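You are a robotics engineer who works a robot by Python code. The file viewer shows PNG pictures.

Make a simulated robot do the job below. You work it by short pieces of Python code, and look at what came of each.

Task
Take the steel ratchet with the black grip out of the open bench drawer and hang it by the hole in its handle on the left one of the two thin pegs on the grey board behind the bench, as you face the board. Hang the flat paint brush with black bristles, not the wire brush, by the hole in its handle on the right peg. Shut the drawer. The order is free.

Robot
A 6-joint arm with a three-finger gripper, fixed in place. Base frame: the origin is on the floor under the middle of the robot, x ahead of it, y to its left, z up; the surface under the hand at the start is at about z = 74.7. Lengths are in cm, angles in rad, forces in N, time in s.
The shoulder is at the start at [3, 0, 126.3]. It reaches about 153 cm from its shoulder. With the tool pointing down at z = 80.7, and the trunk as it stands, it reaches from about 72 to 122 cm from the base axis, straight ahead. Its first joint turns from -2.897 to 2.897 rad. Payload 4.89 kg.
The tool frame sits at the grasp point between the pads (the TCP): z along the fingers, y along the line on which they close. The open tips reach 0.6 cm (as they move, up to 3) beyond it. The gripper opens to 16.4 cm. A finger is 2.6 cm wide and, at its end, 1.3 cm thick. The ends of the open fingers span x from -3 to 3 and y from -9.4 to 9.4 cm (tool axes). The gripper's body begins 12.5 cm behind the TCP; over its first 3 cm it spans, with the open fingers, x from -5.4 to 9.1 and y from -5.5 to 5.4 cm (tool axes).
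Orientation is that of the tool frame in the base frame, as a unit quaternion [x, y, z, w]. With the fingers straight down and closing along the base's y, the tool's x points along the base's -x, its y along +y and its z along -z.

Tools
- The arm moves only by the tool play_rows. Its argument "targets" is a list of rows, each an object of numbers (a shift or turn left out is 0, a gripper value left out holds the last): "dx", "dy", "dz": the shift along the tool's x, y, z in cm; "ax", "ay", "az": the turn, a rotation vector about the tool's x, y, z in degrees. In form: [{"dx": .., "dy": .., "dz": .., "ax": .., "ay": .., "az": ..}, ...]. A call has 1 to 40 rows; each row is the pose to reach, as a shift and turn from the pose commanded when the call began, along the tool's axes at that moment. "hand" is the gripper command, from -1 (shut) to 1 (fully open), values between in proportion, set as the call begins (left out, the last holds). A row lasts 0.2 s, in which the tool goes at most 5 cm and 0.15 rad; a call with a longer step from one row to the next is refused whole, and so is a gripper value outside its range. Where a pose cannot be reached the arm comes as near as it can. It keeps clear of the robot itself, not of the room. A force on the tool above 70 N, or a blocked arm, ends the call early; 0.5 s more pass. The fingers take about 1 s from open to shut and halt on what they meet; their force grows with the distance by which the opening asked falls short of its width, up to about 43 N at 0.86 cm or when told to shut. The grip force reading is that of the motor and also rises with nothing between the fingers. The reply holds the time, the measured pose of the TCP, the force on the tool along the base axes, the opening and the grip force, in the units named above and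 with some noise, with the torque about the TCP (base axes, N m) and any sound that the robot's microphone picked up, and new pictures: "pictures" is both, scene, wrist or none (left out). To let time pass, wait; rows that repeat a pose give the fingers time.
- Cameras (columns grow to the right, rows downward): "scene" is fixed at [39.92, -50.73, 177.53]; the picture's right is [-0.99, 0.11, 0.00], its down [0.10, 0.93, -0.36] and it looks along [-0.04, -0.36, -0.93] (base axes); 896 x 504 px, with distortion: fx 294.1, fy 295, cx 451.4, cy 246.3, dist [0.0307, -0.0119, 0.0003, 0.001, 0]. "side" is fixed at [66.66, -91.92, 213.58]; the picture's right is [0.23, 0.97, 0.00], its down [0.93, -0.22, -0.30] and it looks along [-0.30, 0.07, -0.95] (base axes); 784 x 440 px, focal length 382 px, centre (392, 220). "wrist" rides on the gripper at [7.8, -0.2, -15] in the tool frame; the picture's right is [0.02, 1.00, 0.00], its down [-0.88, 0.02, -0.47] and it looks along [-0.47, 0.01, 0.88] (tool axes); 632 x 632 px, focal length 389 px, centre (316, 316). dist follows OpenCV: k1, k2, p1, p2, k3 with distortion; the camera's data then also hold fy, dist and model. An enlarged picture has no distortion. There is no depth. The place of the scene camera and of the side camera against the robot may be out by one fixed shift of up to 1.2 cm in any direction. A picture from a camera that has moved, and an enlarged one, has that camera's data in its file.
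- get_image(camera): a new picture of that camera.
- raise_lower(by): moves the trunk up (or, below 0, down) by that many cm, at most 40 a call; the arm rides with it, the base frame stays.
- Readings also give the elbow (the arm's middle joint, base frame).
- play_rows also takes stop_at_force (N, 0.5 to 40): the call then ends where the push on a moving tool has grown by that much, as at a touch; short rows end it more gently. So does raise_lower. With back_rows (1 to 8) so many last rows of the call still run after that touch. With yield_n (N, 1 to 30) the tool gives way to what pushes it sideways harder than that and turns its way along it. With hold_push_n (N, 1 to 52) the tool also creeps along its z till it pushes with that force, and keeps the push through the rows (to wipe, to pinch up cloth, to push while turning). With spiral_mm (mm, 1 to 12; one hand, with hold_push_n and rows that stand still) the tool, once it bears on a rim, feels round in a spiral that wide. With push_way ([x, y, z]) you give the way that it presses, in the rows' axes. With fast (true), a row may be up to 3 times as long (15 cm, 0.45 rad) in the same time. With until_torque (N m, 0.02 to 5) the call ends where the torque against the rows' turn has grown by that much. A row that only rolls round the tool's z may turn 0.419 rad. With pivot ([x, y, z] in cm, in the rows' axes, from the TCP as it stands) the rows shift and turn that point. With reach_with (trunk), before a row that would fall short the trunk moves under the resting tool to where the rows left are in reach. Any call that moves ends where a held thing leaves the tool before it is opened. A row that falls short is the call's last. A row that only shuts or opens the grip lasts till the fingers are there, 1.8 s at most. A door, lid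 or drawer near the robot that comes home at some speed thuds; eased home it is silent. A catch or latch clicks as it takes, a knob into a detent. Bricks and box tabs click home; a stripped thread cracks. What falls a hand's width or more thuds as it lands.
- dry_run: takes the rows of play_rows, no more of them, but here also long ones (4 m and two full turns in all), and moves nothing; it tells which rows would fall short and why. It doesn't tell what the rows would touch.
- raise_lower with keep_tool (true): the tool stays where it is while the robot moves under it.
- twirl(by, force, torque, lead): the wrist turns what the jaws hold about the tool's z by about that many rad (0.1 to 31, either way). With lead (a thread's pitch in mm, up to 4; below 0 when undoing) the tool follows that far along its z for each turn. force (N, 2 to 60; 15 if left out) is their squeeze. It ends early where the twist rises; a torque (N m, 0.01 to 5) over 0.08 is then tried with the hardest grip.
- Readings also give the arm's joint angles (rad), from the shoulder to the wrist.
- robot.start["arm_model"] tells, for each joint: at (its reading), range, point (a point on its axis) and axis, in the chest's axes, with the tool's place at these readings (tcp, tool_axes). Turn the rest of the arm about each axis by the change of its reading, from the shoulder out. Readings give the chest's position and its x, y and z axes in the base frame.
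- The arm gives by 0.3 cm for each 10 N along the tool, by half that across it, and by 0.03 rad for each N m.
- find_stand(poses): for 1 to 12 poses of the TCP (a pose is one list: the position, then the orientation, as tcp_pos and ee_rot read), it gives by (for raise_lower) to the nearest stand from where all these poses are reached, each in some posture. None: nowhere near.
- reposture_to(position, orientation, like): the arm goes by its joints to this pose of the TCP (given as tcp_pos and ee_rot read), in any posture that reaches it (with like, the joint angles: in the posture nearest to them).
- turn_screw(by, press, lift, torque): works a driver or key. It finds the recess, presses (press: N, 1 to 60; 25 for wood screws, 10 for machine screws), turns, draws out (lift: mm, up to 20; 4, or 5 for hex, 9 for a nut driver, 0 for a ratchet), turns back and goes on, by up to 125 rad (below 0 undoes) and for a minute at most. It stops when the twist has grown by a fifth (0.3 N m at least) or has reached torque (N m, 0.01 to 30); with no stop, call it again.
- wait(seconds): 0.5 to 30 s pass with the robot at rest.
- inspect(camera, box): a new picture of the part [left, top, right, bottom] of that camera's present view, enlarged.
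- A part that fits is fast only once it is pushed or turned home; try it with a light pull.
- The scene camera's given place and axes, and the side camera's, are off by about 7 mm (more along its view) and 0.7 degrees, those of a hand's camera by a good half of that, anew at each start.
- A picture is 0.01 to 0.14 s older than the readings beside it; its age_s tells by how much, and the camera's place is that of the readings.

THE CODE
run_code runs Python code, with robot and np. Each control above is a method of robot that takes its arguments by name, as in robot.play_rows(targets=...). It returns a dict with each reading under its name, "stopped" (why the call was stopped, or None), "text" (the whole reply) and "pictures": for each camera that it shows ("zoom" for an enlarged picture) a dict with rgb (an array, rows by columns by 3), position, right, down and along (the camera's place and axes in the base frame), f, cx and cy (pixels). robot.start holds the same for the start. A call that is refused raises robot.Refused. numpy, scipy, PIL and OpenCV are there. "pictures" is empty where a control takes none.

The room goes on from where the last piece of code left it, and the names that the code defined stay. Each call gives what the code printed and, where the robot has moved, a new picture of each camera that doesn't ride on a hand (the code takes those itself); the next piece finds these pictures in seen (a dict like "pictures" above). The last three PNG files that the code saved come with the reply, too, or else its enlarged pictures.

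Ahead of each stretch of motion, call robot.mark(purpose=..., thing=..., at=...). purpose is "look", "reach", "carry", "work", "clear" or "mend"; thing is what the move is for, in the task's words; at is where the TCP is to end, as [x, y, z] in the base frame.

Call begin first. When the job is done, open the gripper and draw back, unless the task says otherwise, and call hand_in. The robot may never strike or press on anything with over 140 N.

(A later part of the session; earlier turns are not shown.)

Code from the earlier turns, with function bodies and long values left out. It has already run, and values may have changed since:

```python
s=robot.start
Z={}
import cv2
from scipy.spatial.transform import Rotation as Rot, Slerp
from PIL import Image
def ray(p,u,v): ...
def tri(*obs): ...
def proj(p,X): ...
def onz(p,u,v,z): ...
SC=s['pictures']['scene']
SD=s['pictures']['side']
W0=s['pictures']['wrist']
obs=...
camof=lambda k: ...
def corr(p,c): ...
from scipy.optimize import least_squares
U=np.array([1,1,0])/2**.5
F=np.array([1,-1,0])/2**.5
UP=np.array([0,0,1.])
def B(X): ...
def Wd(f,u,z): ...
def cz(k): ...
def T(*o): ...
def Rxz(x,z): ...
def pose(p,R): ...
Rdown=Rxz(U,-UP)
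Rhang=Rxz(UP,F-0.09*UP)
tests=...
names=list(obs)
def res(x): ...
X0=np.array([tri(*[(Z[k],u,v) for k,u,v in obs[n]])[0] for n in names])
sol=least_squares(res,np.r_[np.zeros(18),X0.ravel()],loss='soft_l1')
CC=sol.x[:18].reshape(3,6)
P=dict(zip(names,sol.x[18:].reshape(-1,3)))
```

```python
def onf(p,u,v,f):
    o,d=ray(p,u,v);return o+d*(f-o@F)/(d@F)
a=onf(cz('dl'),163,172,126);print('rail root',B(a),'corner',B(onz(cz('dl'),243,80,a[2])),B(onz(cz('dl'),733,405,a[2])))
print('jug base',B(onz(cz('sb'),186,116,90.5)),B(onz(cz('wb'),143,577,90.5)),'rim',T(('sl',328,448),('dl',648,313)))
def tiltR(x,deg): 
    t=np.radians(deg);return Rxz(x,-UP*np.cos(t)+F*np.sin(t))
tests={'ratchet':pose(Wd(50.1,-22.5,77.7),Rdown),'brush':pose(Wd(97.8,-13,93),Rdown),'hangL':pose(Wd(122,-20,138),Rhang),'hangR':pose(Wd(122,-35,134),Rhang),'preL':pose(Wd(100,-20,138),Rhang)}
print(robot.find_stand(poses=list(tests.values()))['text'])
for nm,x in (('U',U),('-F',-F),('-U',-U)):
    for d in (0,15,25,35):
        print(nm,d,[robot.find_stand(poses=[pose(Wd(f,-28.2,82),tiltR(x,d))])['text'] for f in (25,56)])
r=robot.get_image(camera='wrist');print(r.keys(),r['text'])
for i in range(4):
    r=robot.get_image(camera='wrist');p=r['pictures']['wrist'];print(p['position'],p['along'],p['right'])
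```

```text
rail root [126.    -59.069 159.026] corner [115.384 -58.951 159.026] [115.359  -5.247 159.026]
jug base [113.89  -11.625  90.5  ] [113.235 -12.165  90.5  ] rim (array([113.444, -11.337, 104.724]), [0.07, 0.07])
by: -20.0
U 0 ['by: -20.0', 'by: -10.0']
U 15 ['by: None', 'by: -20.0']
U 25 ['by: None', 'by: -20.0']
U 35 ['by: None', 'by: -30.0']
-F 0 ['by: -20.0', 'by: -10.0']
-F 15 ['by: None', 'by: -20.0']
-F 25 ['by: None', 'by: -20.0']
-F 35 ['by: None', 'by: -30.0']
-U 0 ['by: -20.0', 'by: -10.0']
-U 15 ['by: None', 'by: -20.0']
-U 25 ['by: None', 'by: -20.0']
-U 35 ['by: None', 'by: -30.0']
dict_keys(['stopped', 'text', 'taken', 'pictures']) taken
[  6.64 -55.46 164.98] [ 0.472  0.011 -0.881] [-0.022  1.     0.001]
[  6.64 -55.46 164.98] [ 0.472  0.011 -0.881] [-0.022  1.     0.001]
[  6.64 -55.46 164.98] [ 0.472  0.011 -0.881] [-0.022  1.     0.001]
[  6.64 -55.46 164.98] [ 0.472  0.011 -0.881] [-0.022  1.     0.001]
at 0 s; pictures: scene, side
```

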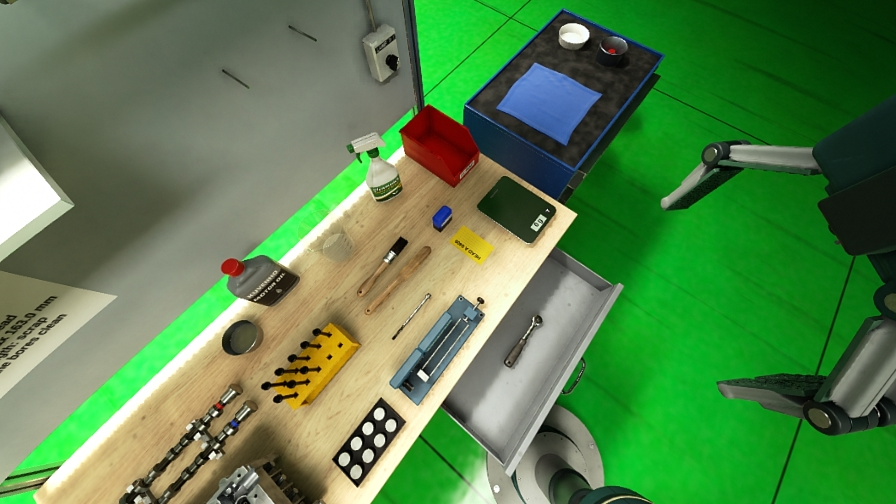

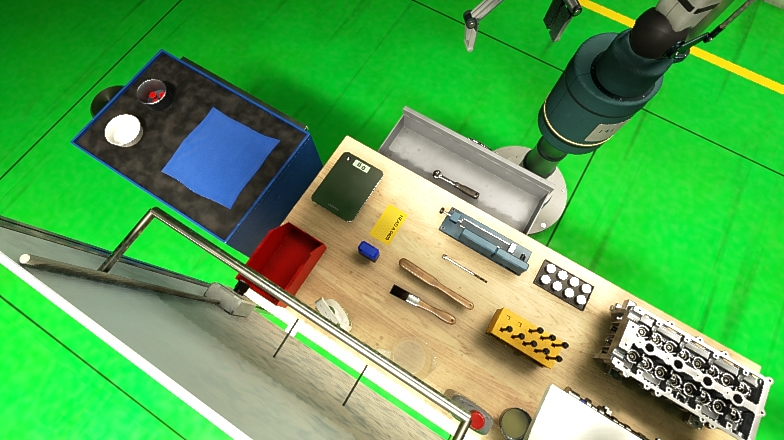

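```python
from scipy.interpolate import CubicSpline, PchipInterpolator
from scipy.spatial.transform import RotationSpline
cmd={'p':np.array(s['tcp_pos'],float),'R':Rot.from_quat(s['ee_rot'])}
def path(wps,v=4.5,w=0.135,ramp=3,nmin=2,start=None):
    """smooth path from the commanded pose through waypoints [(p,R)], eased at both ends"""
    st=start or cmd
    ps=np.array([st['p']]+[np.array(p,float) for p,_ in wps]);Rs=[st['R']]+[R for _,R in wps]
    d=[max(np.linalg.norm(ps[i+1]-ps[i])/v,(Rs[i].inv()*Rs[i+1]).magnitude()/w,1e-3) for i in range(len(wps))]
    t=np.r_[0,np.cumsum(d)]
    pb=PchipInterpolator(t,np.array([B(p) for p in ps]));sl=Slerp(t,Rot.concatenate(Rs))
    tt=np.linspace(0,t[-1],2000);pp=pb(tt);rr=sl(tt)
    ds=np.maximum(np.linalg.norm(np.diff(pp,axis=0),axis=1)/v,(rr[:-1].inv()*rr[1:]).magnitude()/w)+1e-12;S=np.r_[0,np.cumsum(ds)]
    n=nmin
    while True:
        sp=np.array([min(1,(i+1)/(ramp+1),(n-i)/(ramp+1)) for i in range(n)])
        if sp.sum()>=S[-1]:break
        n+=1
    tk=np.clip(np.interp(np.cumsum(sp)/sp.sum()*S[-1],S,tt),0,t[-1])
    return [(Wd(*pb(x)),sl(x)) for x in tk]
def rows(poses):
    out=[]
    for p,R in poses:
        d=cmd['R'].inv().apply(p-cmd['p']);a=np.degrees((cmd['R'].inv()*R).as_rotvec())
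        out.append(dict(zip(('dx','dy','dz','ax','ay','az'),[float(x) for x in list(d)+list(a)])))
    return out
LOG=[]
def show(r):
    global last;last=r;LOG.append(r)
    p=np.array(r['tcp_pos']);R=Rot.from_quat(r['ee_rot'])
    print(r['text']);print('B meas',B(p),'B cmd',B(cmd['p']),'rot err deg(tool)',np.degrees((cmd['R'].inv()*R).as_rotvec()))
def play(poses,**kw):
    r=robot.play_rows(targets=rows(poses),**kw)
    if r['stopped']:
        print('STOPPED',r['stopped']);cmd['p']=np.array(r['tcp_pos'],float);cmd['R']=Rot.from_quat(r['ee_rot'])
    else: cmd['p'],cmd['R']=np.array(poses[-1][0]),poses[-1][1]
    show(r);return r
def dry(poses): 
    r=robot.dry_run(targets=rows(poses));print(len(poses),'rows:',r['text']);return r
hand=lambda w:float(w/16.4*2-1)
L=lambda p:[float(x) for x in p]
robot.mark(purpose='reach',thing='steel ratchet with the black grip',at=L(Wd(50.1,-22.6,78)))
r=robot.raise_lower(by=-20);cmd['p']=cmd['p']-[0,0,20];show(r)
pl=path([(Wd(50.1,-22.6,90),Rdown)]);d=dry(pl);print(d)
```

```text
time_s: 3.0
tcp_pos: [14.44, -55.23, 130.08]
ee_rot: [0.0, 1.0, 0.0, -0.001]
ft_force: [-0.7, 0.6, 1.1]
moment: [0.02, 0.01, -0.01]
gripper_width: 16.37
gripper_force: 0.0
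joint angles: [1.367, -0.136, 0.0, 1.667, 0.0, 1.571, -1.367]
elbow: [1.55, 8.02, 164.97]
trunk travel left (down, up): [-11.0, 28.0]
chest position: [-0.04, 0.02, 106.29]
chest axes: [[1.0, 0.0, 0.0], [0.0, 1.0, 0.0001], [0.0, -0.0001, 1.0]]
B meas [ 49.264 -28.843 130.08 ] B cmd [ 49.278 -28.928 129.98 ] rot err deg(tool) [0. 0. 0.]
21 rows: every row is in reach
{'stopped': None, 'text': 'every row is in reach', 'every row is in reach': '', 'pictures': {}}
at 3 s; pictures: scene, side
```

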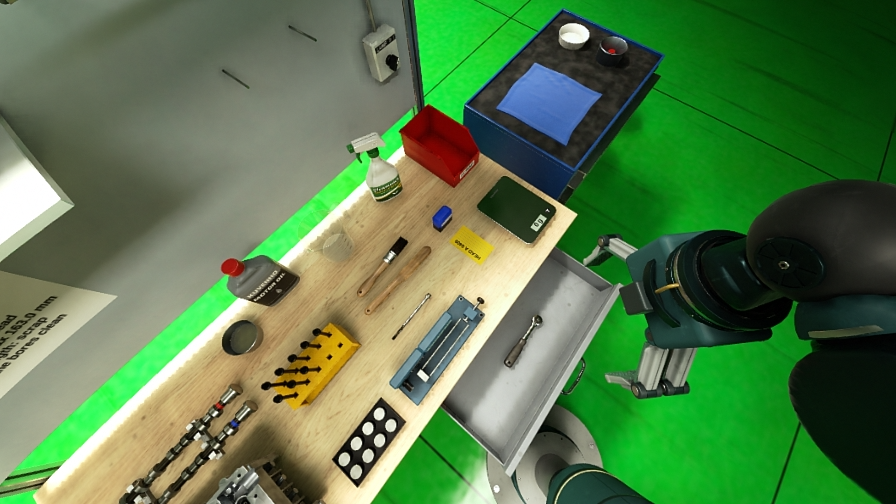

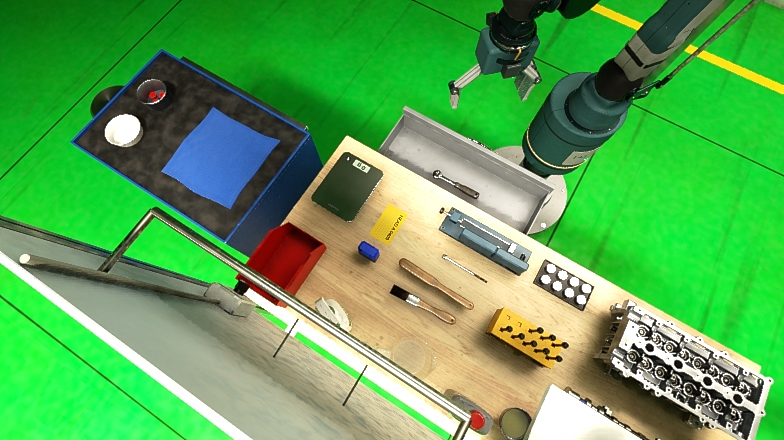

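```python
def wz(name,box):
    p=robot.inspect(camera='wrist',box=[int(round(b)) for b in box])['pictures']['zoom'];p['tcp']=np.array(last['tcp_pos']);p['q']=np.array(last['ee_rot']);p['cmdp']=cmd['p'].copy();p['cmdR']=cmd['R'];Z[name]=p;return p
def wfull(name,save=True):
    p=robot.get_image(camera='wrist')['pictures']['wrist'];p['tcp']=np.array(last['tcp_pos']);p['q']=np.array(last['ee_rot']);p['cmdp']=cmd['p'].copy();p['cmdR']=cmd['R'];Z[name]=p
    if save: Image.fromarray(p['rgb']).save(name+'.png')
    return p
def boxat(p,X,h,W=632,H=632):
    u,v=proj(p,X);u=np.clip(u,h,W-h);v=np.clip(v,h,H-h);return [u-h,v-h,u+h,v+h]
def sv(*ks):
    for k in ks: Image.fromarray(Z[k]['rgb']).save(k+'.png')
p=wfull('W1',False);wz('w1r',boxat(p,Wd(50,-28,76),65));wz('w1b',boxat(p,Wd(95,-15,91),70))
r=play(pl,hand=hand(6.0))
p=wfull('W2');wz('w2r',boxat(p,Wd(50,-27,76),150));sv('w2r','w1r')
```

```text
time_s: 7.7
tcp_pos: [19.44, -51.4, 90.23]
ee_rot: [0.924, 0.383, 0.002, 0.0]
ft_force: [0.8, -0.4, 0.5]
moment: [-0.03, -0.01, -0.01]
gripper_width: 6.04
gripper_force: 0.0
joint angles: [1.262, 0.206, 0.0, 2.52, 0.003, 1.573, 1.094]
elbow: [6.75, -11.41, 164.31]
joints allow a turn about the tool's z of: [1.92, -4.014]
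trunk travel left (down, up): [-11.0, 28.0]
chest position: [-0.04, 0.03, 106.28]
chest axes: [[1.0, 0.0, 0.0], [0.0, 1.0, 0.0], [0.0, 0.0, 1.0]]
B meas [ 50.091 -22.599  90.23 ] B cmd [ 50.1 -22.6  90. ] rot err deg(tool) [-0.088  0.212 -0.028]
at 8 s; pictures: scene, side, W2.png, w2r.png, w1r.png
```

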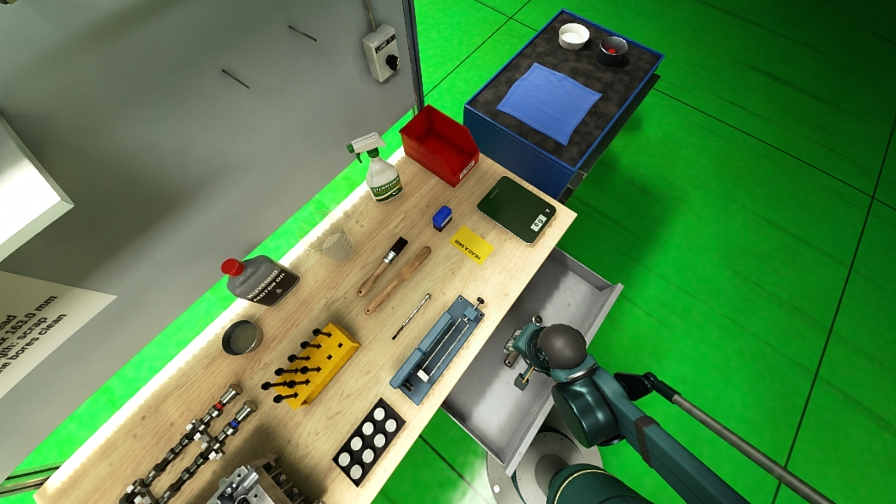

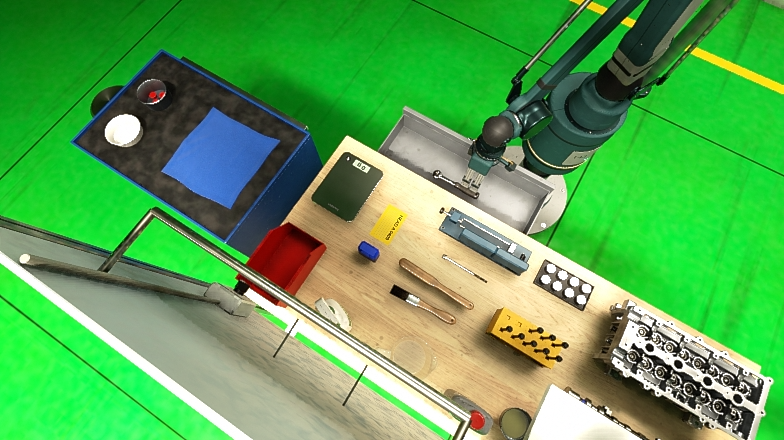

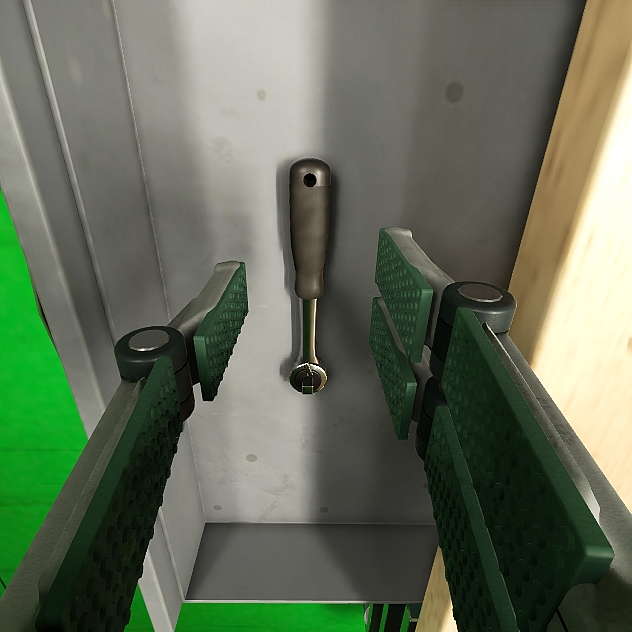

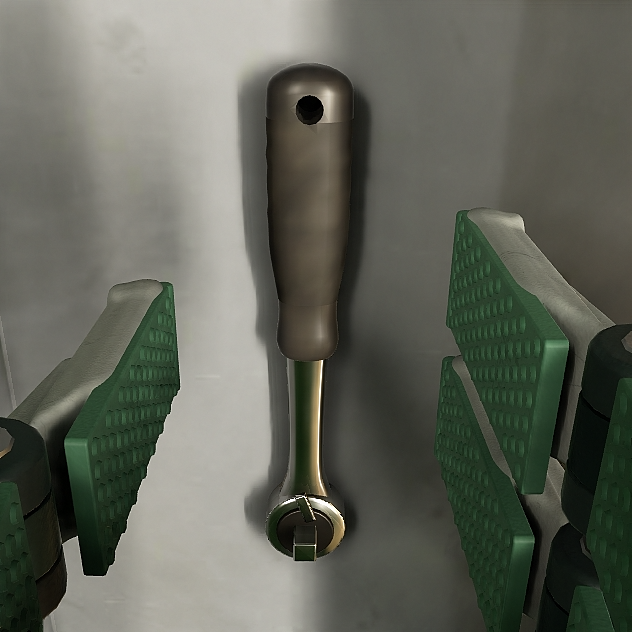

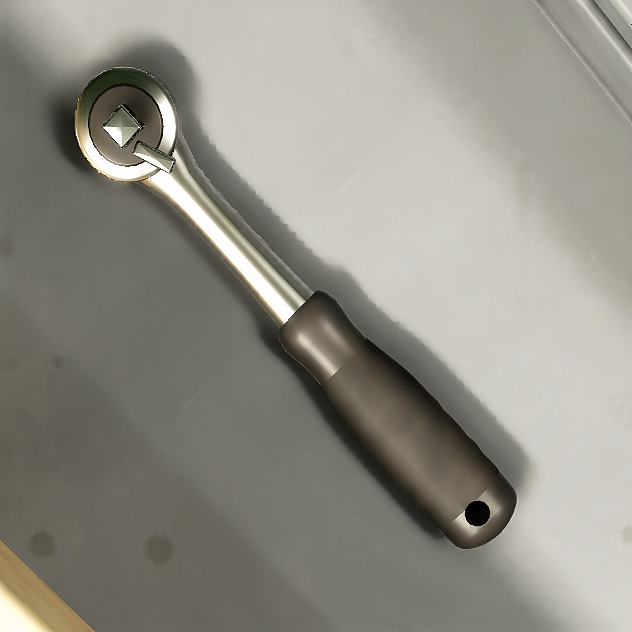

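```python
for k in('wr','wb','wd','W0'):
    Z[k]['tcp']=np.array(s['tcp_pos']);Z[k]['q']=np.array(s['ee_rot'])
def blob(k,u,v,r,frac=0.5):
    g=cv2.GaussianBlur(Z[k]['rgb'].astype(float).mean(2),(0,0),0.8);u=int(u);v=int(v)
    sub=g[v-r:v+r+1,u-r:u+r+1];lo=np.median(sub[r-1:r+2,r-1:r+2]);hi=np.median(np.r_[sub[0],sub[-1],sub[:,0],sub[:,-1]])
    m=(sub<lo+(hi-lo)*frac).astype(np.uint8);n,lab=cv2.connectedComponents(m);ys,xs=np.nonzero(lab==lab[r,r])
    return (k,round(xs.mean()+u-r,2),round(ys.mean()+v-r,2)),(xs.max()-xs.min()+1,ys.max()-ys.min()+1)
print(blob('w2r',310,110,22,.3),blob('w1r',477,513,18,.3),blob('wr',491,522,18,.3),blob('sr',358,381,12,.3),blob('dr',512,288,12,.3))
print(blob('W2',454,92,16),blob('w1r',159,549,24),blob('wr',181,562,22),blob('W2',251,458,10),blob('W2',261,95,10),blob('sr',348,495,12),blob('sr',696,53,16),blob('wd',281,493,8))
obs['r_hole']+=[('w2r',310,110),('w1r',477,513)]
obs['r_sq']+=[('w1r',121,127)]
obs['stain1']=[blob('sr',696,53,16)[0],('dd',256,161),blob('W2',251,458,10)[0]]
obs['stain2']+=[('W2',217.5,508)]
obs['stain3']=[blob('W2',454,92,16)[0],blob('w1r',159,549,24)[0],blob('wr',181,562,22)[0]]
obs['stain4']=[blob('W2',261,95,10)[0],blob('sr',348,495,12)[0],blob('wd',281,493,8)[0],blob('dr',616,301,12)[0]]
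obs.pop('plate_bolt3',None)
def wcorr(p,c,e=np.zeros(6)):
    R=Rot.from_quat(p['q']);q=corr(p,np.r_[R.apply(c[:3]),R.apply(c[3:6])])
    q=corr(q,np.r_[e[:3]+np.cross(e[3:],q['position']-p['tcp']),e[3:]]);return q
def BA(extra=None,verbose=True):
    global CC,P,EE,names
    names=list(obs);keys=sorted({k for n in names for k,_,_ in obs[n]})
    st=sorted({tuple(Z[k]['tcp']) for k in keys if camof(k)==2});ns=len(st)
    X0=np.array([tri(*[(Z[k],u,v) for k,u,v in obs[n]])[0] for n in names])
    def res(x):
        C=x[:18].reshape(3,6);E=x[18:18+6*ns].reshape(-1,6);X=x[18+6*ns:].reshape(-1,3);r=[]
        cams={k:(wcorr(Z[k],C[2],E[st.index(tuple(Z[k]['tcp']))]) if camof(k)==2 else corr(Z[k],C[camof(k)])) for k in keys}
        for n,Xn in zip(names,X):
            for k,u,v in obs[n]: r+=list((proj(cams[k],Xn)-[u+.5,v+.5])/1.2)
        for i,(a,b) in enumerate([(.8,.008),(.8,.008),(.3,.005)]): r+=list(C[i,:3]/a)+list(C[i,3:]/b)
        r+=list((E[:,:3]/.04).ravel())+list((E[:,3:]/.001).ravel())
        D=dict(zip(names,X))
        for a in('stain2','stain3','stain4'): r.append((D[a][2]-D['stain1'][2])/.05)
        r.append((D['stain1'][2]-74.7)/.5)
        r.append((D['drawer_c1'][2]-D['drawer_c2'][2])/.1);r.append((D['pR_tip'][2]-D['pL_tip'][2])/.1)
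        if extra: r+=extra(D,C)
        return np.array(r)
    sol=least_squares(res,np.r_[np.zeros(18+6*ns),X0.ravel()],loss='soft_l1',x_scale='jac',max_nfev=60)
    CC=sol.x[:18].reshape(3,6);EE=dict(zip(st,sol.x[18:18+6*ns].reshape(-1,6)));P=dict(zip(names,sol.x[18+6*ns:].reshape(-1,3)))
    print(np.c_[CC[:,:3],np.degrees(CC[:,3:])],sol.cost)
    i=0
    for n in names:
        m=len(obs[n]);e=np.linalg.norm(sol.fun[i:i+2*m].reshape(-1,2),axis=1)*1.2;i+=2*m
        if verbose: print(n,B(P[n]),np.round(e,1))
def cz(k):
    return wcorr(Z[k],CC[2],EE.get(tuple(Z[k]['tcp']),np.zeros(6))) if camof(k)==2 else corr(Z[k],CC[camof(k)])
BA()
for v,a,b in [(110,267,353),(150,267,352),(190,268,350),(230,269,348),(265,273,344),(300,279,338),(340,278,338),(370,288,324),(450,289,322),(525,266,345)]:
    A_,B_=B(onz(cz('w2r'),a,v,76)),B(onz(cz('w2r'),b,v,76));print(v,(A_+B_)/2,B_[0]-A_[0])
def intool(k,u,v,axis,val,c=True):
    p=cz(k) if c else Z[k];o,d=ray(p,u,v);R=Rot.from_quat(p['q']).inv();o=R.apply(o-p['tcp']);d=R.apply(d);return o+d*(val-o[axis])/d[axis]
for c in(True,False):print('pad tip corners',intool('w2r',457,211,0,3.0,c),intool('w2r',173,283,0,1.3,c),intool('w2r',457,211,1,3.02,c),intool('w2r',173,283,1,-3.02,c))
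sv('w1b')
```

```text
(('w2r', np.float64(309.62), np.float64(109.28)), (np.int64(26), np.int64(29))) (('w1r', np.float64(476.94), np.float64(512.77)), (np.int64(23), np.int64(24))) (('wr', np.float64(491.48), np.float64(522.35)), (np.int64(22), np.int64(24))) (('sr', np.float64(356.95), np.float64(380.65)), (np.int64(13), np.int64(15))) (('dr', np.float64(511.9), np.float64(288.32)), (np.int64(17), np.int64(16)))
(('W2', np.float64(453.69), np.float64(92.13)), (np.int64(18), np.int64(21))) (('w1r', np.float64(159.06), np.float64(549.08)), (np.int64(28), np.int64(28))) (('wr', np.float64(182.13), np.float64(561.5)), (np.int64(28), np.int64(28))) (('W2', np.float64(251.11), np.float64(457.34)), (np.int64(11), np.int64(8))) (('W2', np.float64(261.06), np.float64(94.77)), (np.int64(9), np.int64(11))) (('sr', np.float64(347.95), np.float64(494.65)), (np.int64(11), np.int64(12))) (('sr', np.float64(696.36), np.float64(53.79)), (np.int64(20), np.int64(19))) (('wd', np.float64(280.16), np.float64(493.22)), (np.int64(8), np.int64(8)))
[[-0.2   -0.02   0.902 -0.218 -0.054  0.259]
 [-0.36  -0.236 -0.34  -0.114 -0.06   0.164]
 [-0.221  0.187  0.229 -0.156  0.18   0.073]] 181.2628474771069
r_hole [ 49.954 -19.289  77.804] [0.3 0.2 0.3 0.4 0.2]
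r_sq [ 49.975 -36.322  78.644] [0.9 1.2 0.1 0.3]
b_hole [97.202 -5.973 92.061] [0.4 0.2 0.2]
w_hole [90.788 -3.703 94.718] [1.  0.2 0.9]
bolt [ 81.004 -17.921  91.541] [2.4 0.9 1. ]
pR_root [125.506 -34.867 140.837] [0.1 0.2]
pR_tip [117.855 -34.979 141.475] [0.2 0.2]
pL_root [125.486 -19.894 140.843] [0.2 0.3]
pL_tip [117.784 -19.975 141.456] [0.2 0.2]
bench_corner [ 60.329 -69.695  90.609] [0.2 0.4 0.3]
drawer_c1 [ 35.989 -59.625  86.369] [0.2 0.1]
drawer_c2 [35.771  3.571 86.367] [0.3 0.6 0.2]
drawer_c2i [37.279  3.731 86.053] [0.7 0.8 0.5]
gauge_knob [ 67.993 -26.204  92.695] [0.4 0.6 0.8]
gauge_scr [ 65.292 -23.126  91.602] [3.1 1.2 9.8]
stain1 [ 44.105 -48.058  75.343] [0.2 0.3 0.3]
stain2 [ 39.672 -56.234  75.352] [0.4 0.6 1.1]
scaleT [ 68.5   -63.398  92.64 ] [0.6 0.2 0.2]
stain3 [ 59.448 -25.842  75.332] [172.8   0.4   0.4]
stain4 [ 46.637 -14.318  75.348] [0.7 0.3 0.6 0.6]
110 [ 49.913 -19.553  76.   ] 2.9000262955666614
150 [ 49.915 -20.87   76.   ] 2.9302503637897175
190 [ 49.917 -22.247  76.   ] 2.8913334306998735
230 [ 49.919 -23.689  76.   ] 2.850598982354782
265 [ 49.937 -25.007  76.   ] 2.615375864323852
300 [ 49.956 -26.38   76.   ] 2.2196451250336366
340 [ 49.959 -28.024  76.   ] 2.3135935441201383
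370 [ 49.898 -29.313  76.   ] 1.4146161826671815
450 [ 49.922 -33.     76.   ] 1.3662204304311985
525 [ 49.968 -36.833  76.   ] 3.4436648629001
pad tip corners [3.    2.967 1.925] [ 1.3   -2.963  1.973] [2.917 3.02  2.23 ] [ 1.184 -3.02   2.285]
pad tip corners [3.    2.848 2.321] [ 1.3   -3.27   2.149] [2.724 3.02  3.326] [ 1.805 -3.02   0.809]
at 8 s; pictures: w1b.png
```

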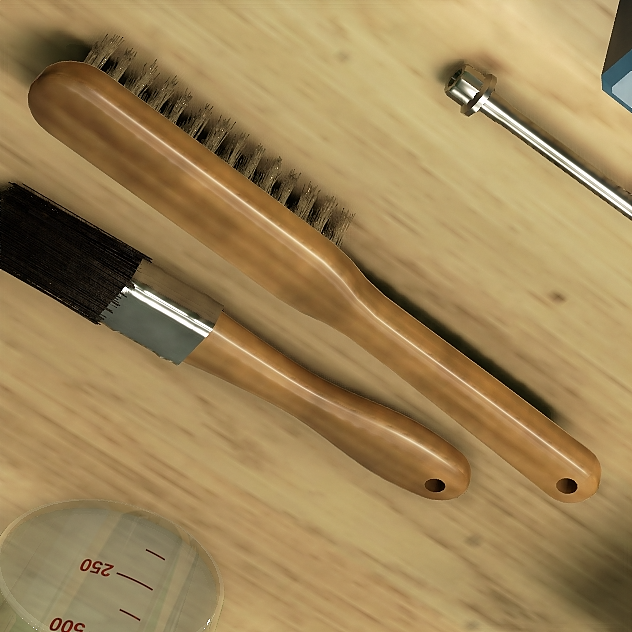

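```python
obs['stain3']=obs['stain3'][1:];obs['gauge_scr']=obs['gauge_scr'][:2]
obs['b_hole']+=[('w1b',434.5,485)];obs['w_hole']+=[('w1b',566.5,485.5)]
BA(verbose=False);print(B(P['r_hole']),B(P['stain1']))
pl=path([(Wd(49.95,-22.5,78.0),Rdown)],v=2.5,ramp=3);dry(pl)
r=play(pl)
p=wfull('W3');wz('w3r',boxat(p,Wd(50,-22.5,76.5),130));sv('w3r')
```

```text
[[-0.013 -0.237  0.932 -0.111  0.026  0.228]
 [-0.234 -0.355 -0.382 -0.082 -0.015  0.139]
 [-0.167  0.226  0.229 -0.116  0.152  0.036]] 9.043871359820542
[ 49.96  -19.278  77.674] [ 44.134 -48.038  75.384]
8 rows: every row is in reach
time_s: 9.6
tcp_pos: [19.61, -51.15, 78.01]
ee_rot: [0.923, 0.384, 0.002, 0.0]
ft_force: [0.0, -0.1, 0.2]
moment: [-0.02, -0.01, 0.01]
gripper_width: 6.04
gripper_force: 0.1
joint angles: [1.26, 0.456, 0.0, 2.812, 0.003, 1.571, 1.094]
elbow: [11.03, -24.84, 159.49]
joints allow a turn about the tool's z of: [1.92, -4.014]
trunk travel left (down, up): [-11.0, 28.0]
chest position: [-0.04, 0.03, 106.28]
chest axes: [[1.0, 0.0, 0.0], [0.0, 1.0, 0.0001], [0.0, -0.0001, 1.0]]
B meas [ 50.035 -22.302  78.01 ] B cmd [ 49.95 -22.5   78.  ] rot err deg(tool) [-0.088  0.212 -0.178]
at 10 s; pictures: scene, side, W3.png, w3r.png
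```

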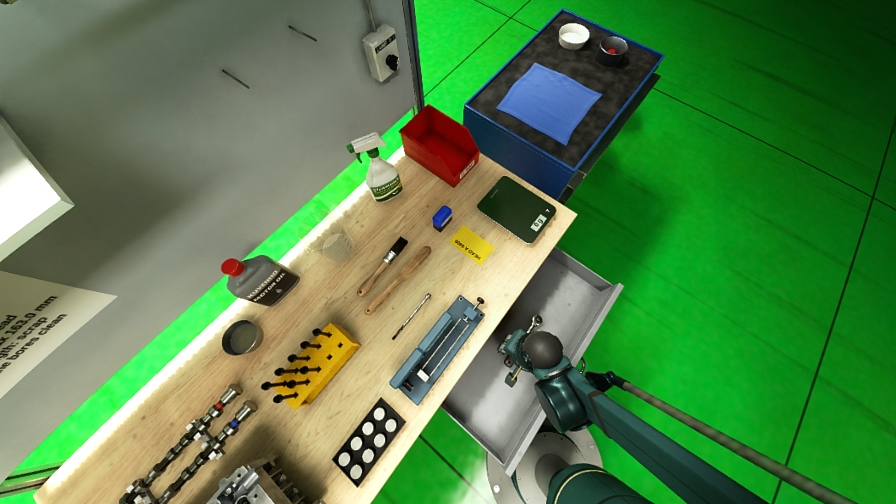

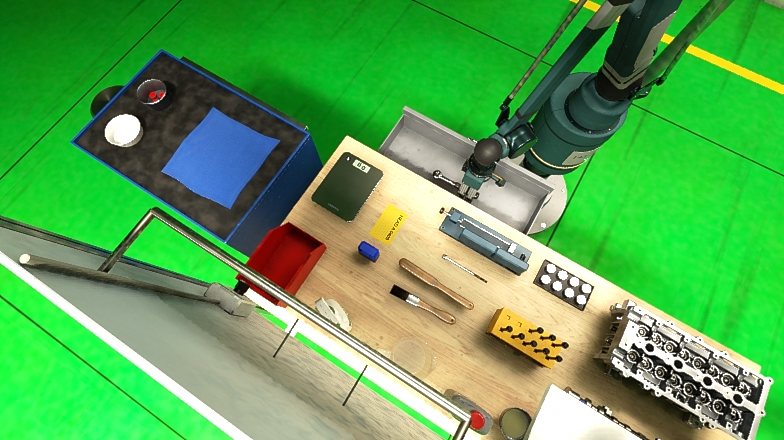

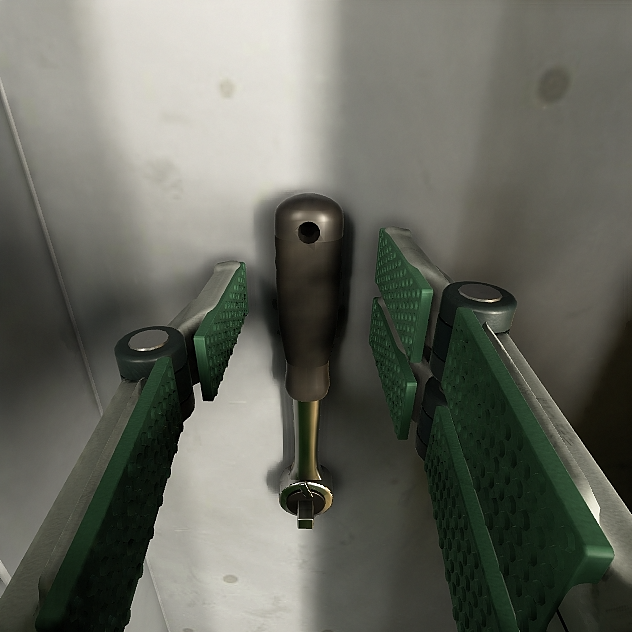

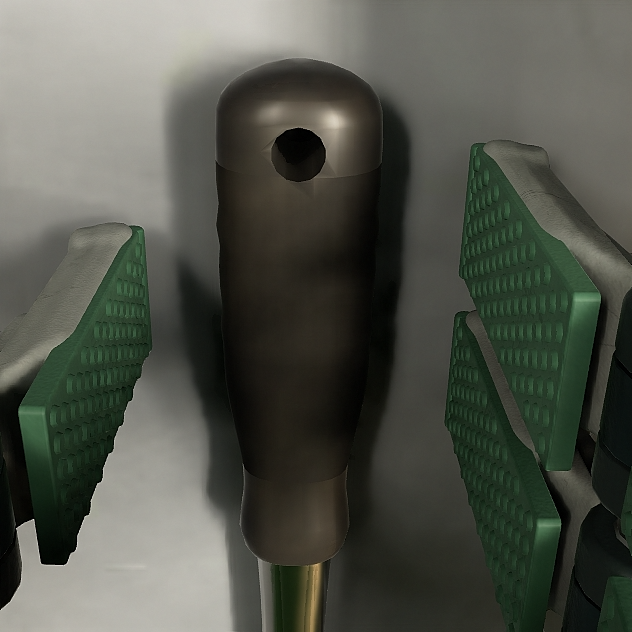

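```python
obs['r_hole']+=[('w3r',298.5,154.5)]
obs['stain1']+=[blob('W3',230,579,12)[0]]
obs['stain4']+=[blob('W3',227,88,14)[0]]
obs['stain5']=[blob('W2',454,92,16)[0],blob('W3',554,85,26)[0]]
BA()
print('pad tips',intool('w3r',471,143,1,3.02),intool('w3r',143,227,1,-3.02),intool('w3r',459,274,1,3.02),intool('w3r',151,345,1,-3.02),intool('w3r',455,313,1,3.02),intool('w3r',445,424,1,3.02))
print('pad roots',intool('w3r',573,293,1,3.02),intool('w3r',47,406,1,-3.02))
def tool_of(X,k): return Rot.from_quat(Z[k]['q']).inv().apply(X-Z[k]['tcp'])
print('hole in tool',tool_of(P['r_hole'],'W3'),'floor',tool_of(P['stain4'],'W3'))
h=tool_of(P['r_hole'],'W3')
print('hole dia',intool('w3r',326,154.5,2,h[2])-intool('w3r',271.5,154.5,2,h[2]))
```

```text
[[ 0.048 -0.238  0.918 -0.106  0.064  0.231]
 [-0.102 -0.431 -0.339 -0.078  0.02   0.142]
 [-0.331  0.254  0.203 -0.089  0.325  0.042]] 12.126642410495124
r_hole [ 49.938 -19.302  77.521] [0.2 0.6 0.4 0.7 0.4 0.3]
r_sq [ 49.958 -36.389  78.416] [0.9 0.7 0.1 0.3]
b_hole [97.328 -5.971 91.839] [0.3 0.1 0.5 0.5]
w_hole [90.912 -3.691 94.477] [0.6 0.4 0.2 0.6]
bolt [ 81.086 -17.925  91.308] [2.7 0.8 1.1]
pR_root [125.75  -34.899 140.659] [0.2 0.3]
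pR_tip [118.081 -34.999 141.33 ] [0.1 0.1]
pL_root [125.731 -19.906 140.668] [0.  0.1]
pL_tip [118.011 -19.981 141.314] [0.2 0.4]
bench_corner [ 60.347 -69.831  90.45 ] [0.2 0.2 0.1]
drawer_c1 [ 35.917 -59.75   86.148] [0.4 0.3]
drawer_c2 [35.734  3.622 86.143] [0.5 0.5 0.2]
drawer_c2i [37.24  3.79 85.8 ] [0.6 0.7 0.4]
gauge_knob [ 68.07  -26.22   92.569] [0.5 0.6 0.8]
gauge_scr [ 65.514 -23.086  91.985] [0.3 0.2]
stain1 [ 44.076 -48.116  75.194] [0.3 0.3 0.2 0.5]
stain2 [ 39.653 -56.317  75.203] [0.6 0.6 1.2]
scaleT [ 68.545 -63.508  92.483] [0.5 0.3 0.1]
stain3 [ 59.416 -25.905  75.194] [0.3 0.3]
stain4 [ 46.619 -14.302  75.192] [0.6 0.5 0.9 0.1 0.6]
stain5 [ 59.341 -13.899  75.364] [0. 0.]
pad tips [2.808 3.02  2.174] [ 1.15  -3.02   1.998] [0.262 3.02  2.099] [-1.324 -3.02   1.962] [-0.585  3.02   2.124] [-3.117  3.02   2.033]
pad roots [ 3.157  3.02  -5.293] [ 1.463 -3.02  -5.068]
hole in tool [ 2.999 -0.088  0.5  ] floor [ 8.001 -3.396  2.842]
hole dia [0.016 0.899 0.   ]
at 10 s; pictures: none, as the robot has not moved
```

```python
r=play([(cmd['p'],cmd['R'])],hand=-1)
p=wfull('W4');wz('w4r',boxat(Z['W3'],Wd(50,-22.5,76.5),130));sv('w4r')
```

```text
time_s: 10.7
tcp_pos: [19.6, -51.19, 77.99]
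ee_rot: [0.924, 0.382, 0.002, 0.0]
ft_force: [-0.1, 0.3, -0.2]
mean force: [-0.05, 0.35, 0.29]
moment: [0.02, 0.03, -0.07]
gripper_width: 2.93
gripper_force: 42.0
joint angles: [1.26, 0.456, 0.0, 2.812, 0.002, 1.573, 1.098]
elbow: [10.96, -24.9, 159.41]
joints allow a turn about the tool's z of: [1.92, -4.014]
trunk travel left (down, up): [-11.0, 28.0]
chest position: [-0.04, 0.03, 106.27]
chest axes: [[1.0, 0.0, 0.0], [0.0, 1.0, 0.0], [0.0, 0.0, 1.0]]
B meas [ 50.056 -22.338  77.99 ] B cmd [ 49.95 -22.5   78.  ] rot err deg(tool) [-0.088  0.212  0.078]
at 11 s; pictures: scene, side, W4.png, w4r.png
```

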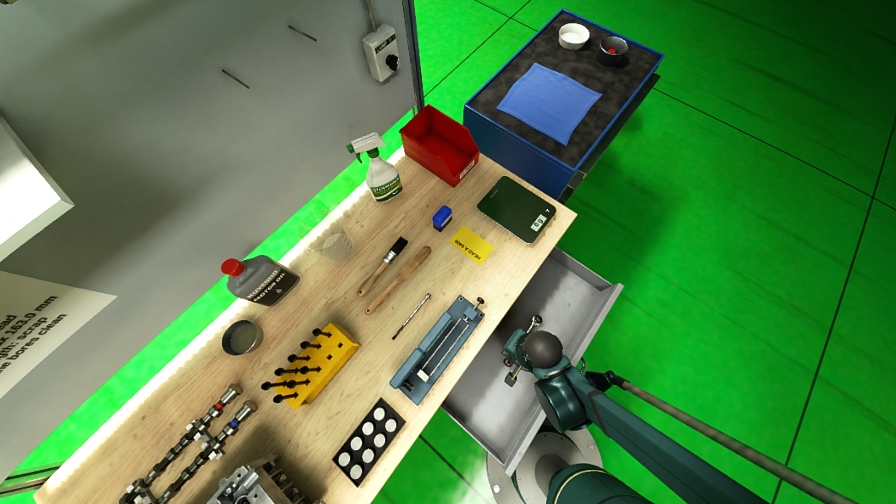

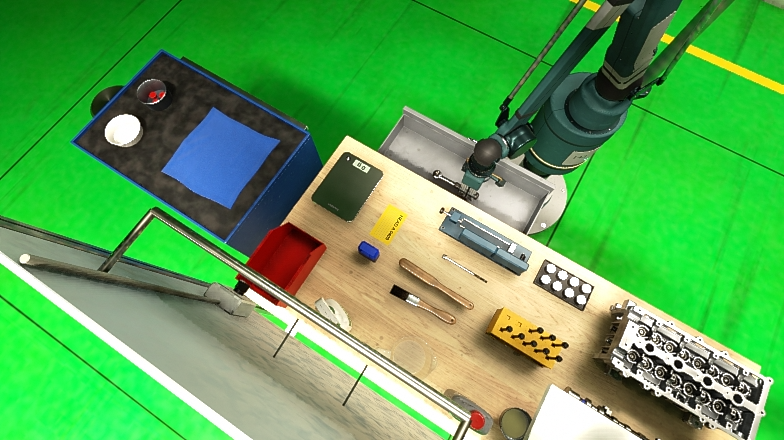

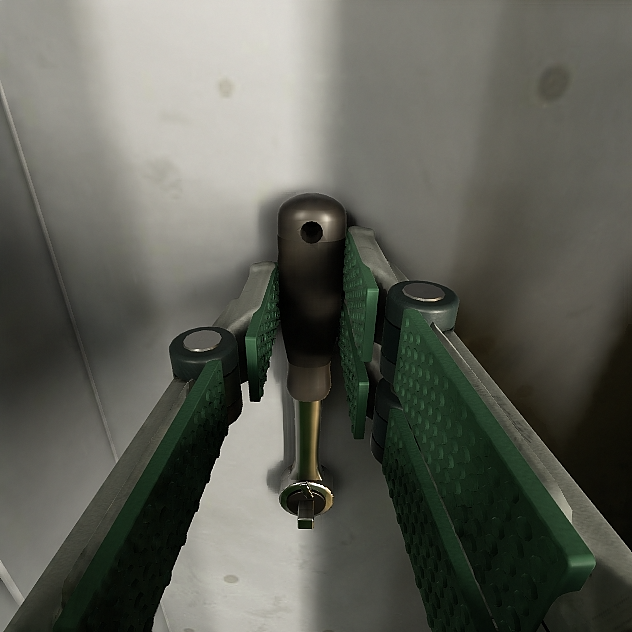

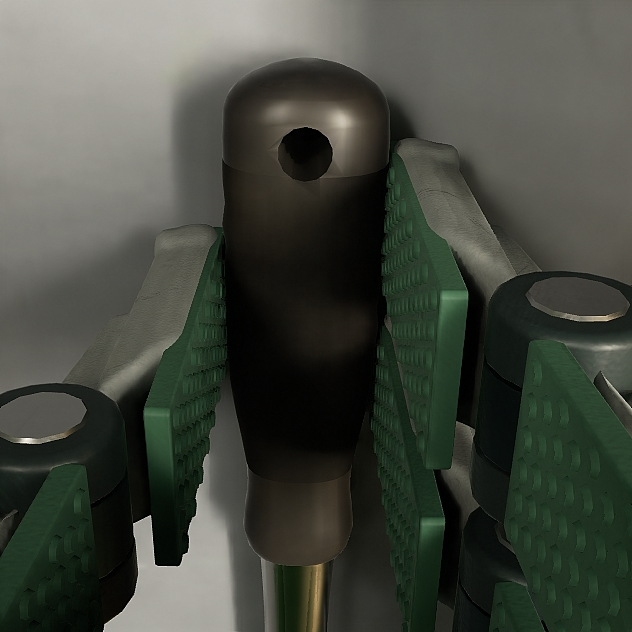

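```python
def jts(p,R,trunk=106.28):
    M=R.as_matrix();w=p-M[:,2]*29.7-np.array([3,0,trunk]);a=np.arctan2(w[1],w[0]);Ml=Rot.from_euler('z',-a).as_matrix()@M
    z=Ml[:,2];q6=np.arccos(z[0]);q5=np.arctan2(z[1],-z[2])
    M0=(Rot.from_euler('x',q5)*Rot.from_euler('y',q6+np.pi/2)).as_matrix();D=M0.T@Ml
    return np.array([-a,q5,q6,np.arctan2(D[1,0],D[0,0]),np.hypot(w[0],w[1]),w[2]])
Rh=tiltR(U,0)
Rh=Rxz(UP,F*np.cos(np.radians(6))-UP*np.sin(np.radians(6)))
axL=F*np.cos(np.radians(5))-UP*np.sin(np.radians(5))
hole_t=np.array([3.03,0.03,1.65])
pre=P['pL_tip']-axL*9.0-Rh.apply(hole_t)
sl=Slerp([0,1],Rot.concatenate([Rdown,Rh]))
pl=path([(Wd(50.0,-22.5,96),Rdown),(Wd(68,-21.6,122),sl(.48)),(pre,Rh)],v=4.5,w=0.12,ramp=4)
for p,R in pl: print(B(p),jts(p,R),B(p+R.apply([-16,0,2])))
dry(pl)
```

```text
[ 49.95  -22.5    78.894] [ 1.261  0.     1.571  1.095 53.794  2.314] [ 49.95  -38.5    76.894]
[ 49.951 -22.5    80.683] [ 1.261  0.     1.571  1.095 53.795  4.103] [ 49.951 -38.5    78.683]
[ 49.954 -22.5    83.365] [ 1.261  0.     1.571  1.095 53.798  6.785] [ 49.954 -38.5    81.365]
[ 49.962 -22.5    86.942] [ 1.261  0.     1.571  1.095 53.805 10.362] [ 49.962 -38.5    84.942]
[ 49.977 -22.5    91.414] [ 1.261  0.     1.571  1.096 53.818 14.834] [ 49.977 -38.5    89.414]
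[ 49.999 -22.5    95.885] [ 1.26   0.     1.571  1.096 53.838 19.305] [ 49.999 -38.5    93.885]
[ 50.431 -22.478  99.645] [ 1.304  0.087  1.544  1.123 53.343 22.941] [ 49.452 -38.279  96.584]
[ 51.635 -22.417 103.274] [ 1.34   0.177  1.516  1.157 53.379 26.187] [ 49.744 -37.871  99.08 ]
[ 53.473 -22.322 106.769] [ 1.367  0.265  1.486  1.199 53.815 29.046] [ 50.778 -37.29  101.414]
[ 55.808 -22.202 110.11 ] [ 1.384  0.353  1.451  1.247 54.516 31.505] [ 52.427 -36.552 103.58 ]
[ 58.504 -22.066 113.275] [ 1.395  0.437  1.411  1.299 55.365 33.556] [ 54.564 -35.673 105.573]
[ 61.423 -21.919 116.241] [ 1.398  0.52   1.365  1.355 56.259 35.193] [ 57.061 -34.671 107.389]
[ 64.427 -21.771 118.987] [ 1.397  0.599  1.311  1.411 57.107 36.411] [ 59.784 -33.567 109.021]
[ 67.379 -21.629 121.49 ] [ 1.391  0.675  1.251  1.468 57.824 37.212] [ 62.602 -32.381 110.463]
[ 70.501 -21.484 123.931] [ 1.379  0.748  1.182  1.525 58.615 37.799] [ 65.737 -31.119 111.911]
[ 74.002 -21.327 126.323] [ 1.359  0.815  1.102  1.583 59.69  38.211] [ 69.4   -29.788 113.391]
[ 77.81  -21.161 128.6  ] [ 1.331  0.877  1.013  1.642 61.051 38.422] [ 73.513 -28.415 114.855]
[ 81.764 -20.992 130.679] [ 1.298  0.933  0.917  1.698 62.682 38.448] [ 77.892 -27.061 116.251]
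[ 85.817 -20.821 132.559] [ 1.262  0.982  0.818  1.75  64.588 38.32 ] [ 82.471 -25.746 117.574]
[ 89.952 -20.649 134.25 ] [ 1.224  1.027  0.716  1.797 66.785 38.062] [ 87.217 -24.477 118.827]
[ 94.157 -20.477 135.76 ] [ 1.185  1.069  0.613  1.84  69.281 37.695] [ 92.105 -23.258 120.01 ]
[ 98.42  -20.302 137.095] [ 1.146  1.111  0.509  1.876 72.082 37.234] [ 97.111 -22.095 121.124]
[101.867 -20.162 138.041] [ 1.115  1.147  0.426  1.898 74.543 36.807] [101.189 -21.207 121.964]
[104.47  -20.057 138.679] [ 1.092  1.177  0.364  1.91  76.514 36.456] [104.283 -20.568 122.564]
[106.214 -19.987 139.071] [ 1.077  1.2    0.323  1.913 77.888 36.209] [106.361 -20.154 122.948]
[107.088 -19.951 139.257] [ 1.07   1.213  0.303  1.914 78.592 36.082] [107.404 -19.951 123.136]
26 rows: every row is in reach
at 11 s; pictures: scene, side
```

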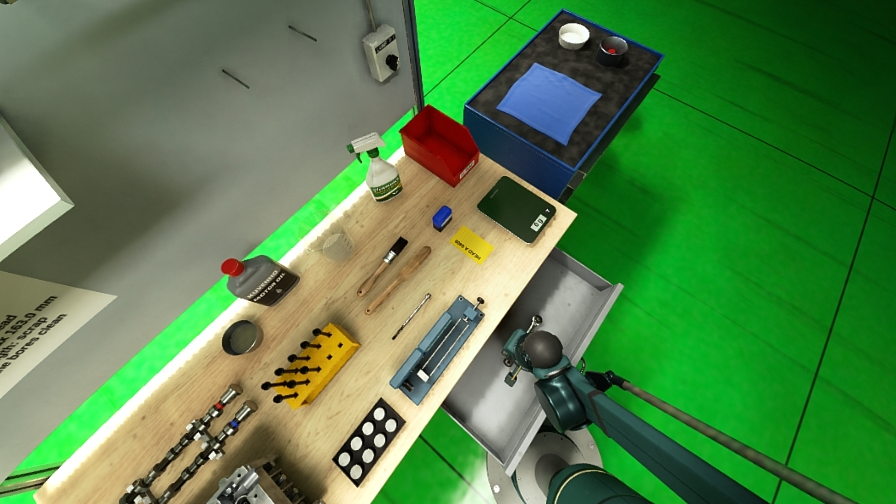

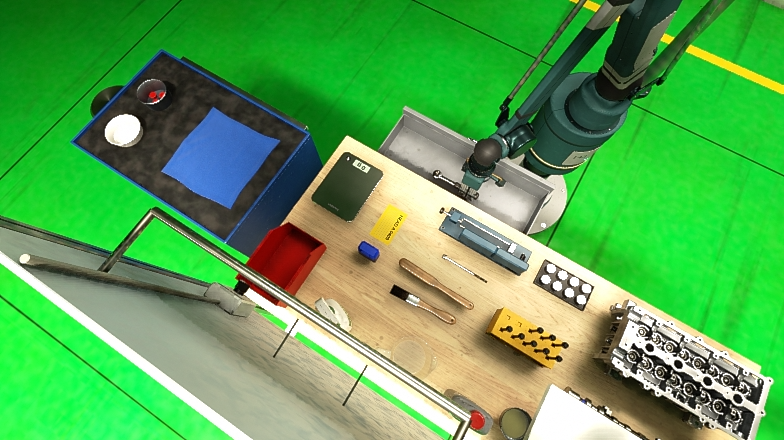

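```python
endL=P['pL_tip']+axL*4.8-Rh.apply(hole_t)
robot.mark(purpose='carry',thing='steel ratchet with the black grip, to the left peg',at=L(endL))
r=play(pl)
p=wfull('W5');wz('w5p',[256,140,376,260]);wz('w5q',boxat(p,P['pR_tip']+axL*4,60));sv('w5p','w5q')
```

```text
time_s: 16.4
tcp_pos: [61.61, -89.7, 139.47]
ee_rot: [0.685, -0.285, 0.619, 0.259]
ft_force: [-0.3, -0.1, -2.0]
moment: [0.04, 0.04, 0.01]
gripper_width: 2.93
gripper_force: 43.2
joint angles: [1.07, 0.304, 0.0, 1.953, 1.222, 0.298, 1.904]
elbow: [11.47, -15.37, 162.89]
joints allow a turn about the tool's z of: [1.047, -4.887]
trunk travel left (down, up): [-11.0, 28.0]
chest position: [-0.04, 0.03, 106.27]
chest axes: [[1.0, 0.0, 0.0], [0.0, 1.0, 0.0], [0.0, 0.0, 1.0]]
B meas [106.992 -19.863 139.47 ] B cmd [107.088 -19.951 139.257] rot err deg(tool) [-0.294  0.253 -0.085]
at 16 s; pictures: scene, side, W5.png, w5p.png, w5q.png
```

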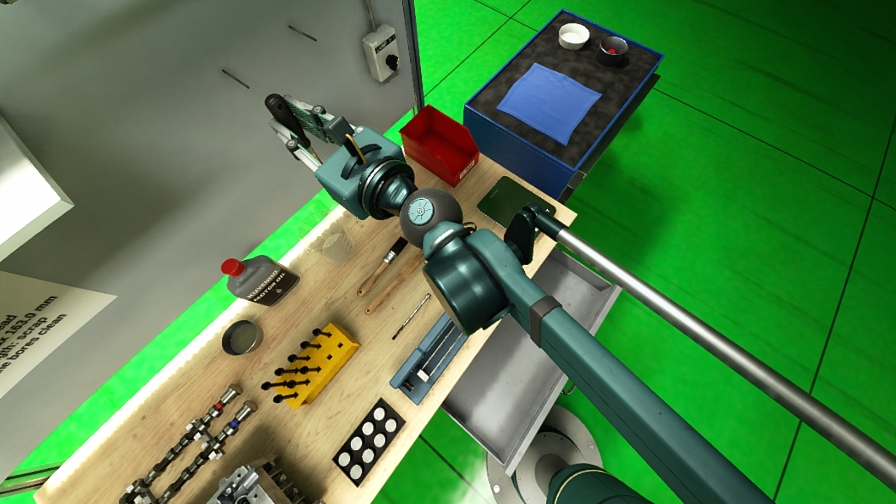

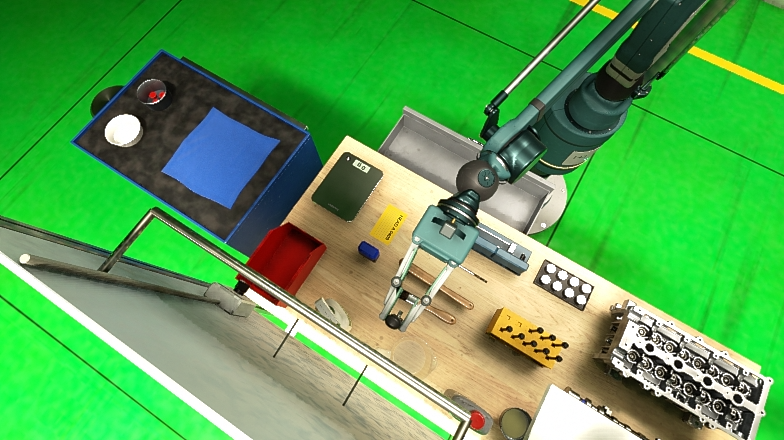

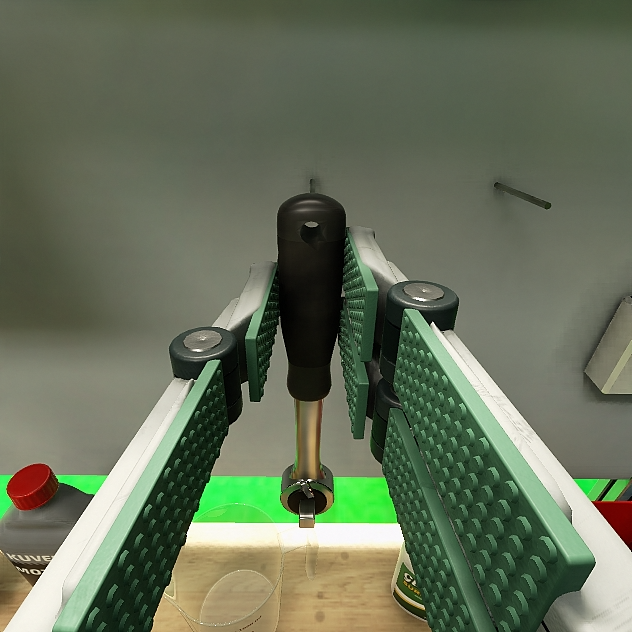

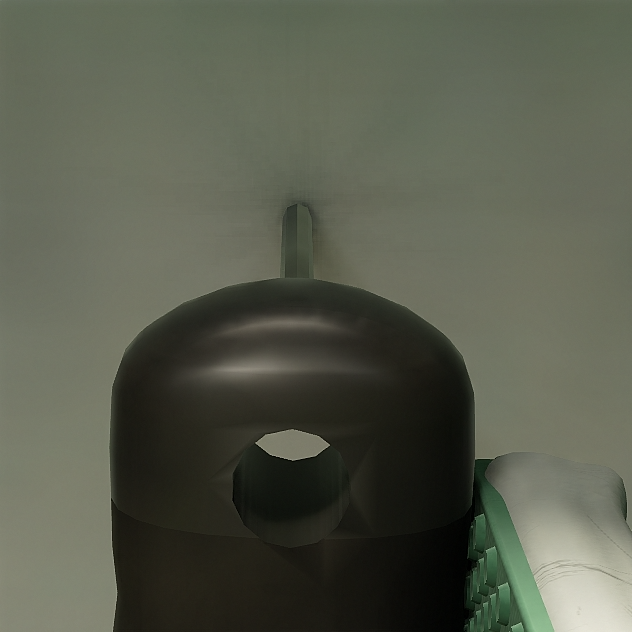

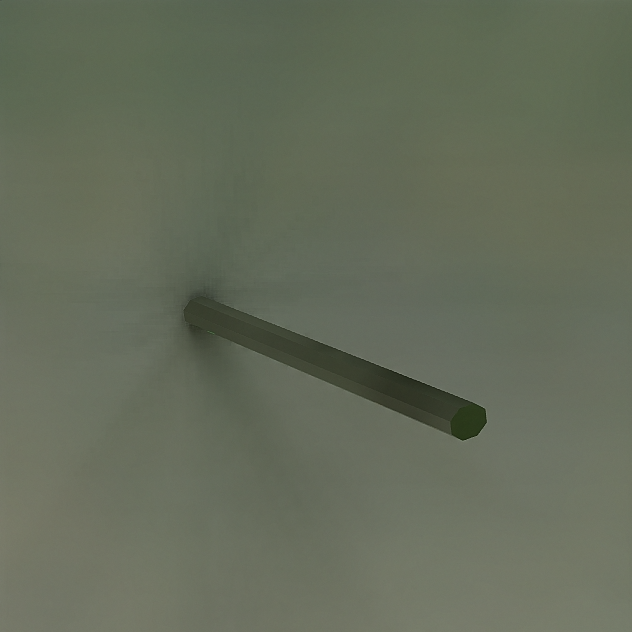

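```python
def fz(name,X,h):
    cam='scene' if name[0]=='s' else 'side';k='SC' if cam=='scene' else 'SD'
    u,v=proj(cz(k),X);Z[name]=robot.inspect(camera=cam,box=[int(u-h*16/9),int(max(0,v-h)),int(u+h*16/9),int(v+h)])['pictures']['zoom']
fz('s5L',P['pL_tip']-axL*4,50);fz('d5L',P['pL_tip']-axL*5,62);fz('s5R',P['pR_tip']+axL*4,30)
sv('s5L','d5L','s5R')
```

```text
at 16 s; pictures: s5L.png, d5L.png, s5R.png
```

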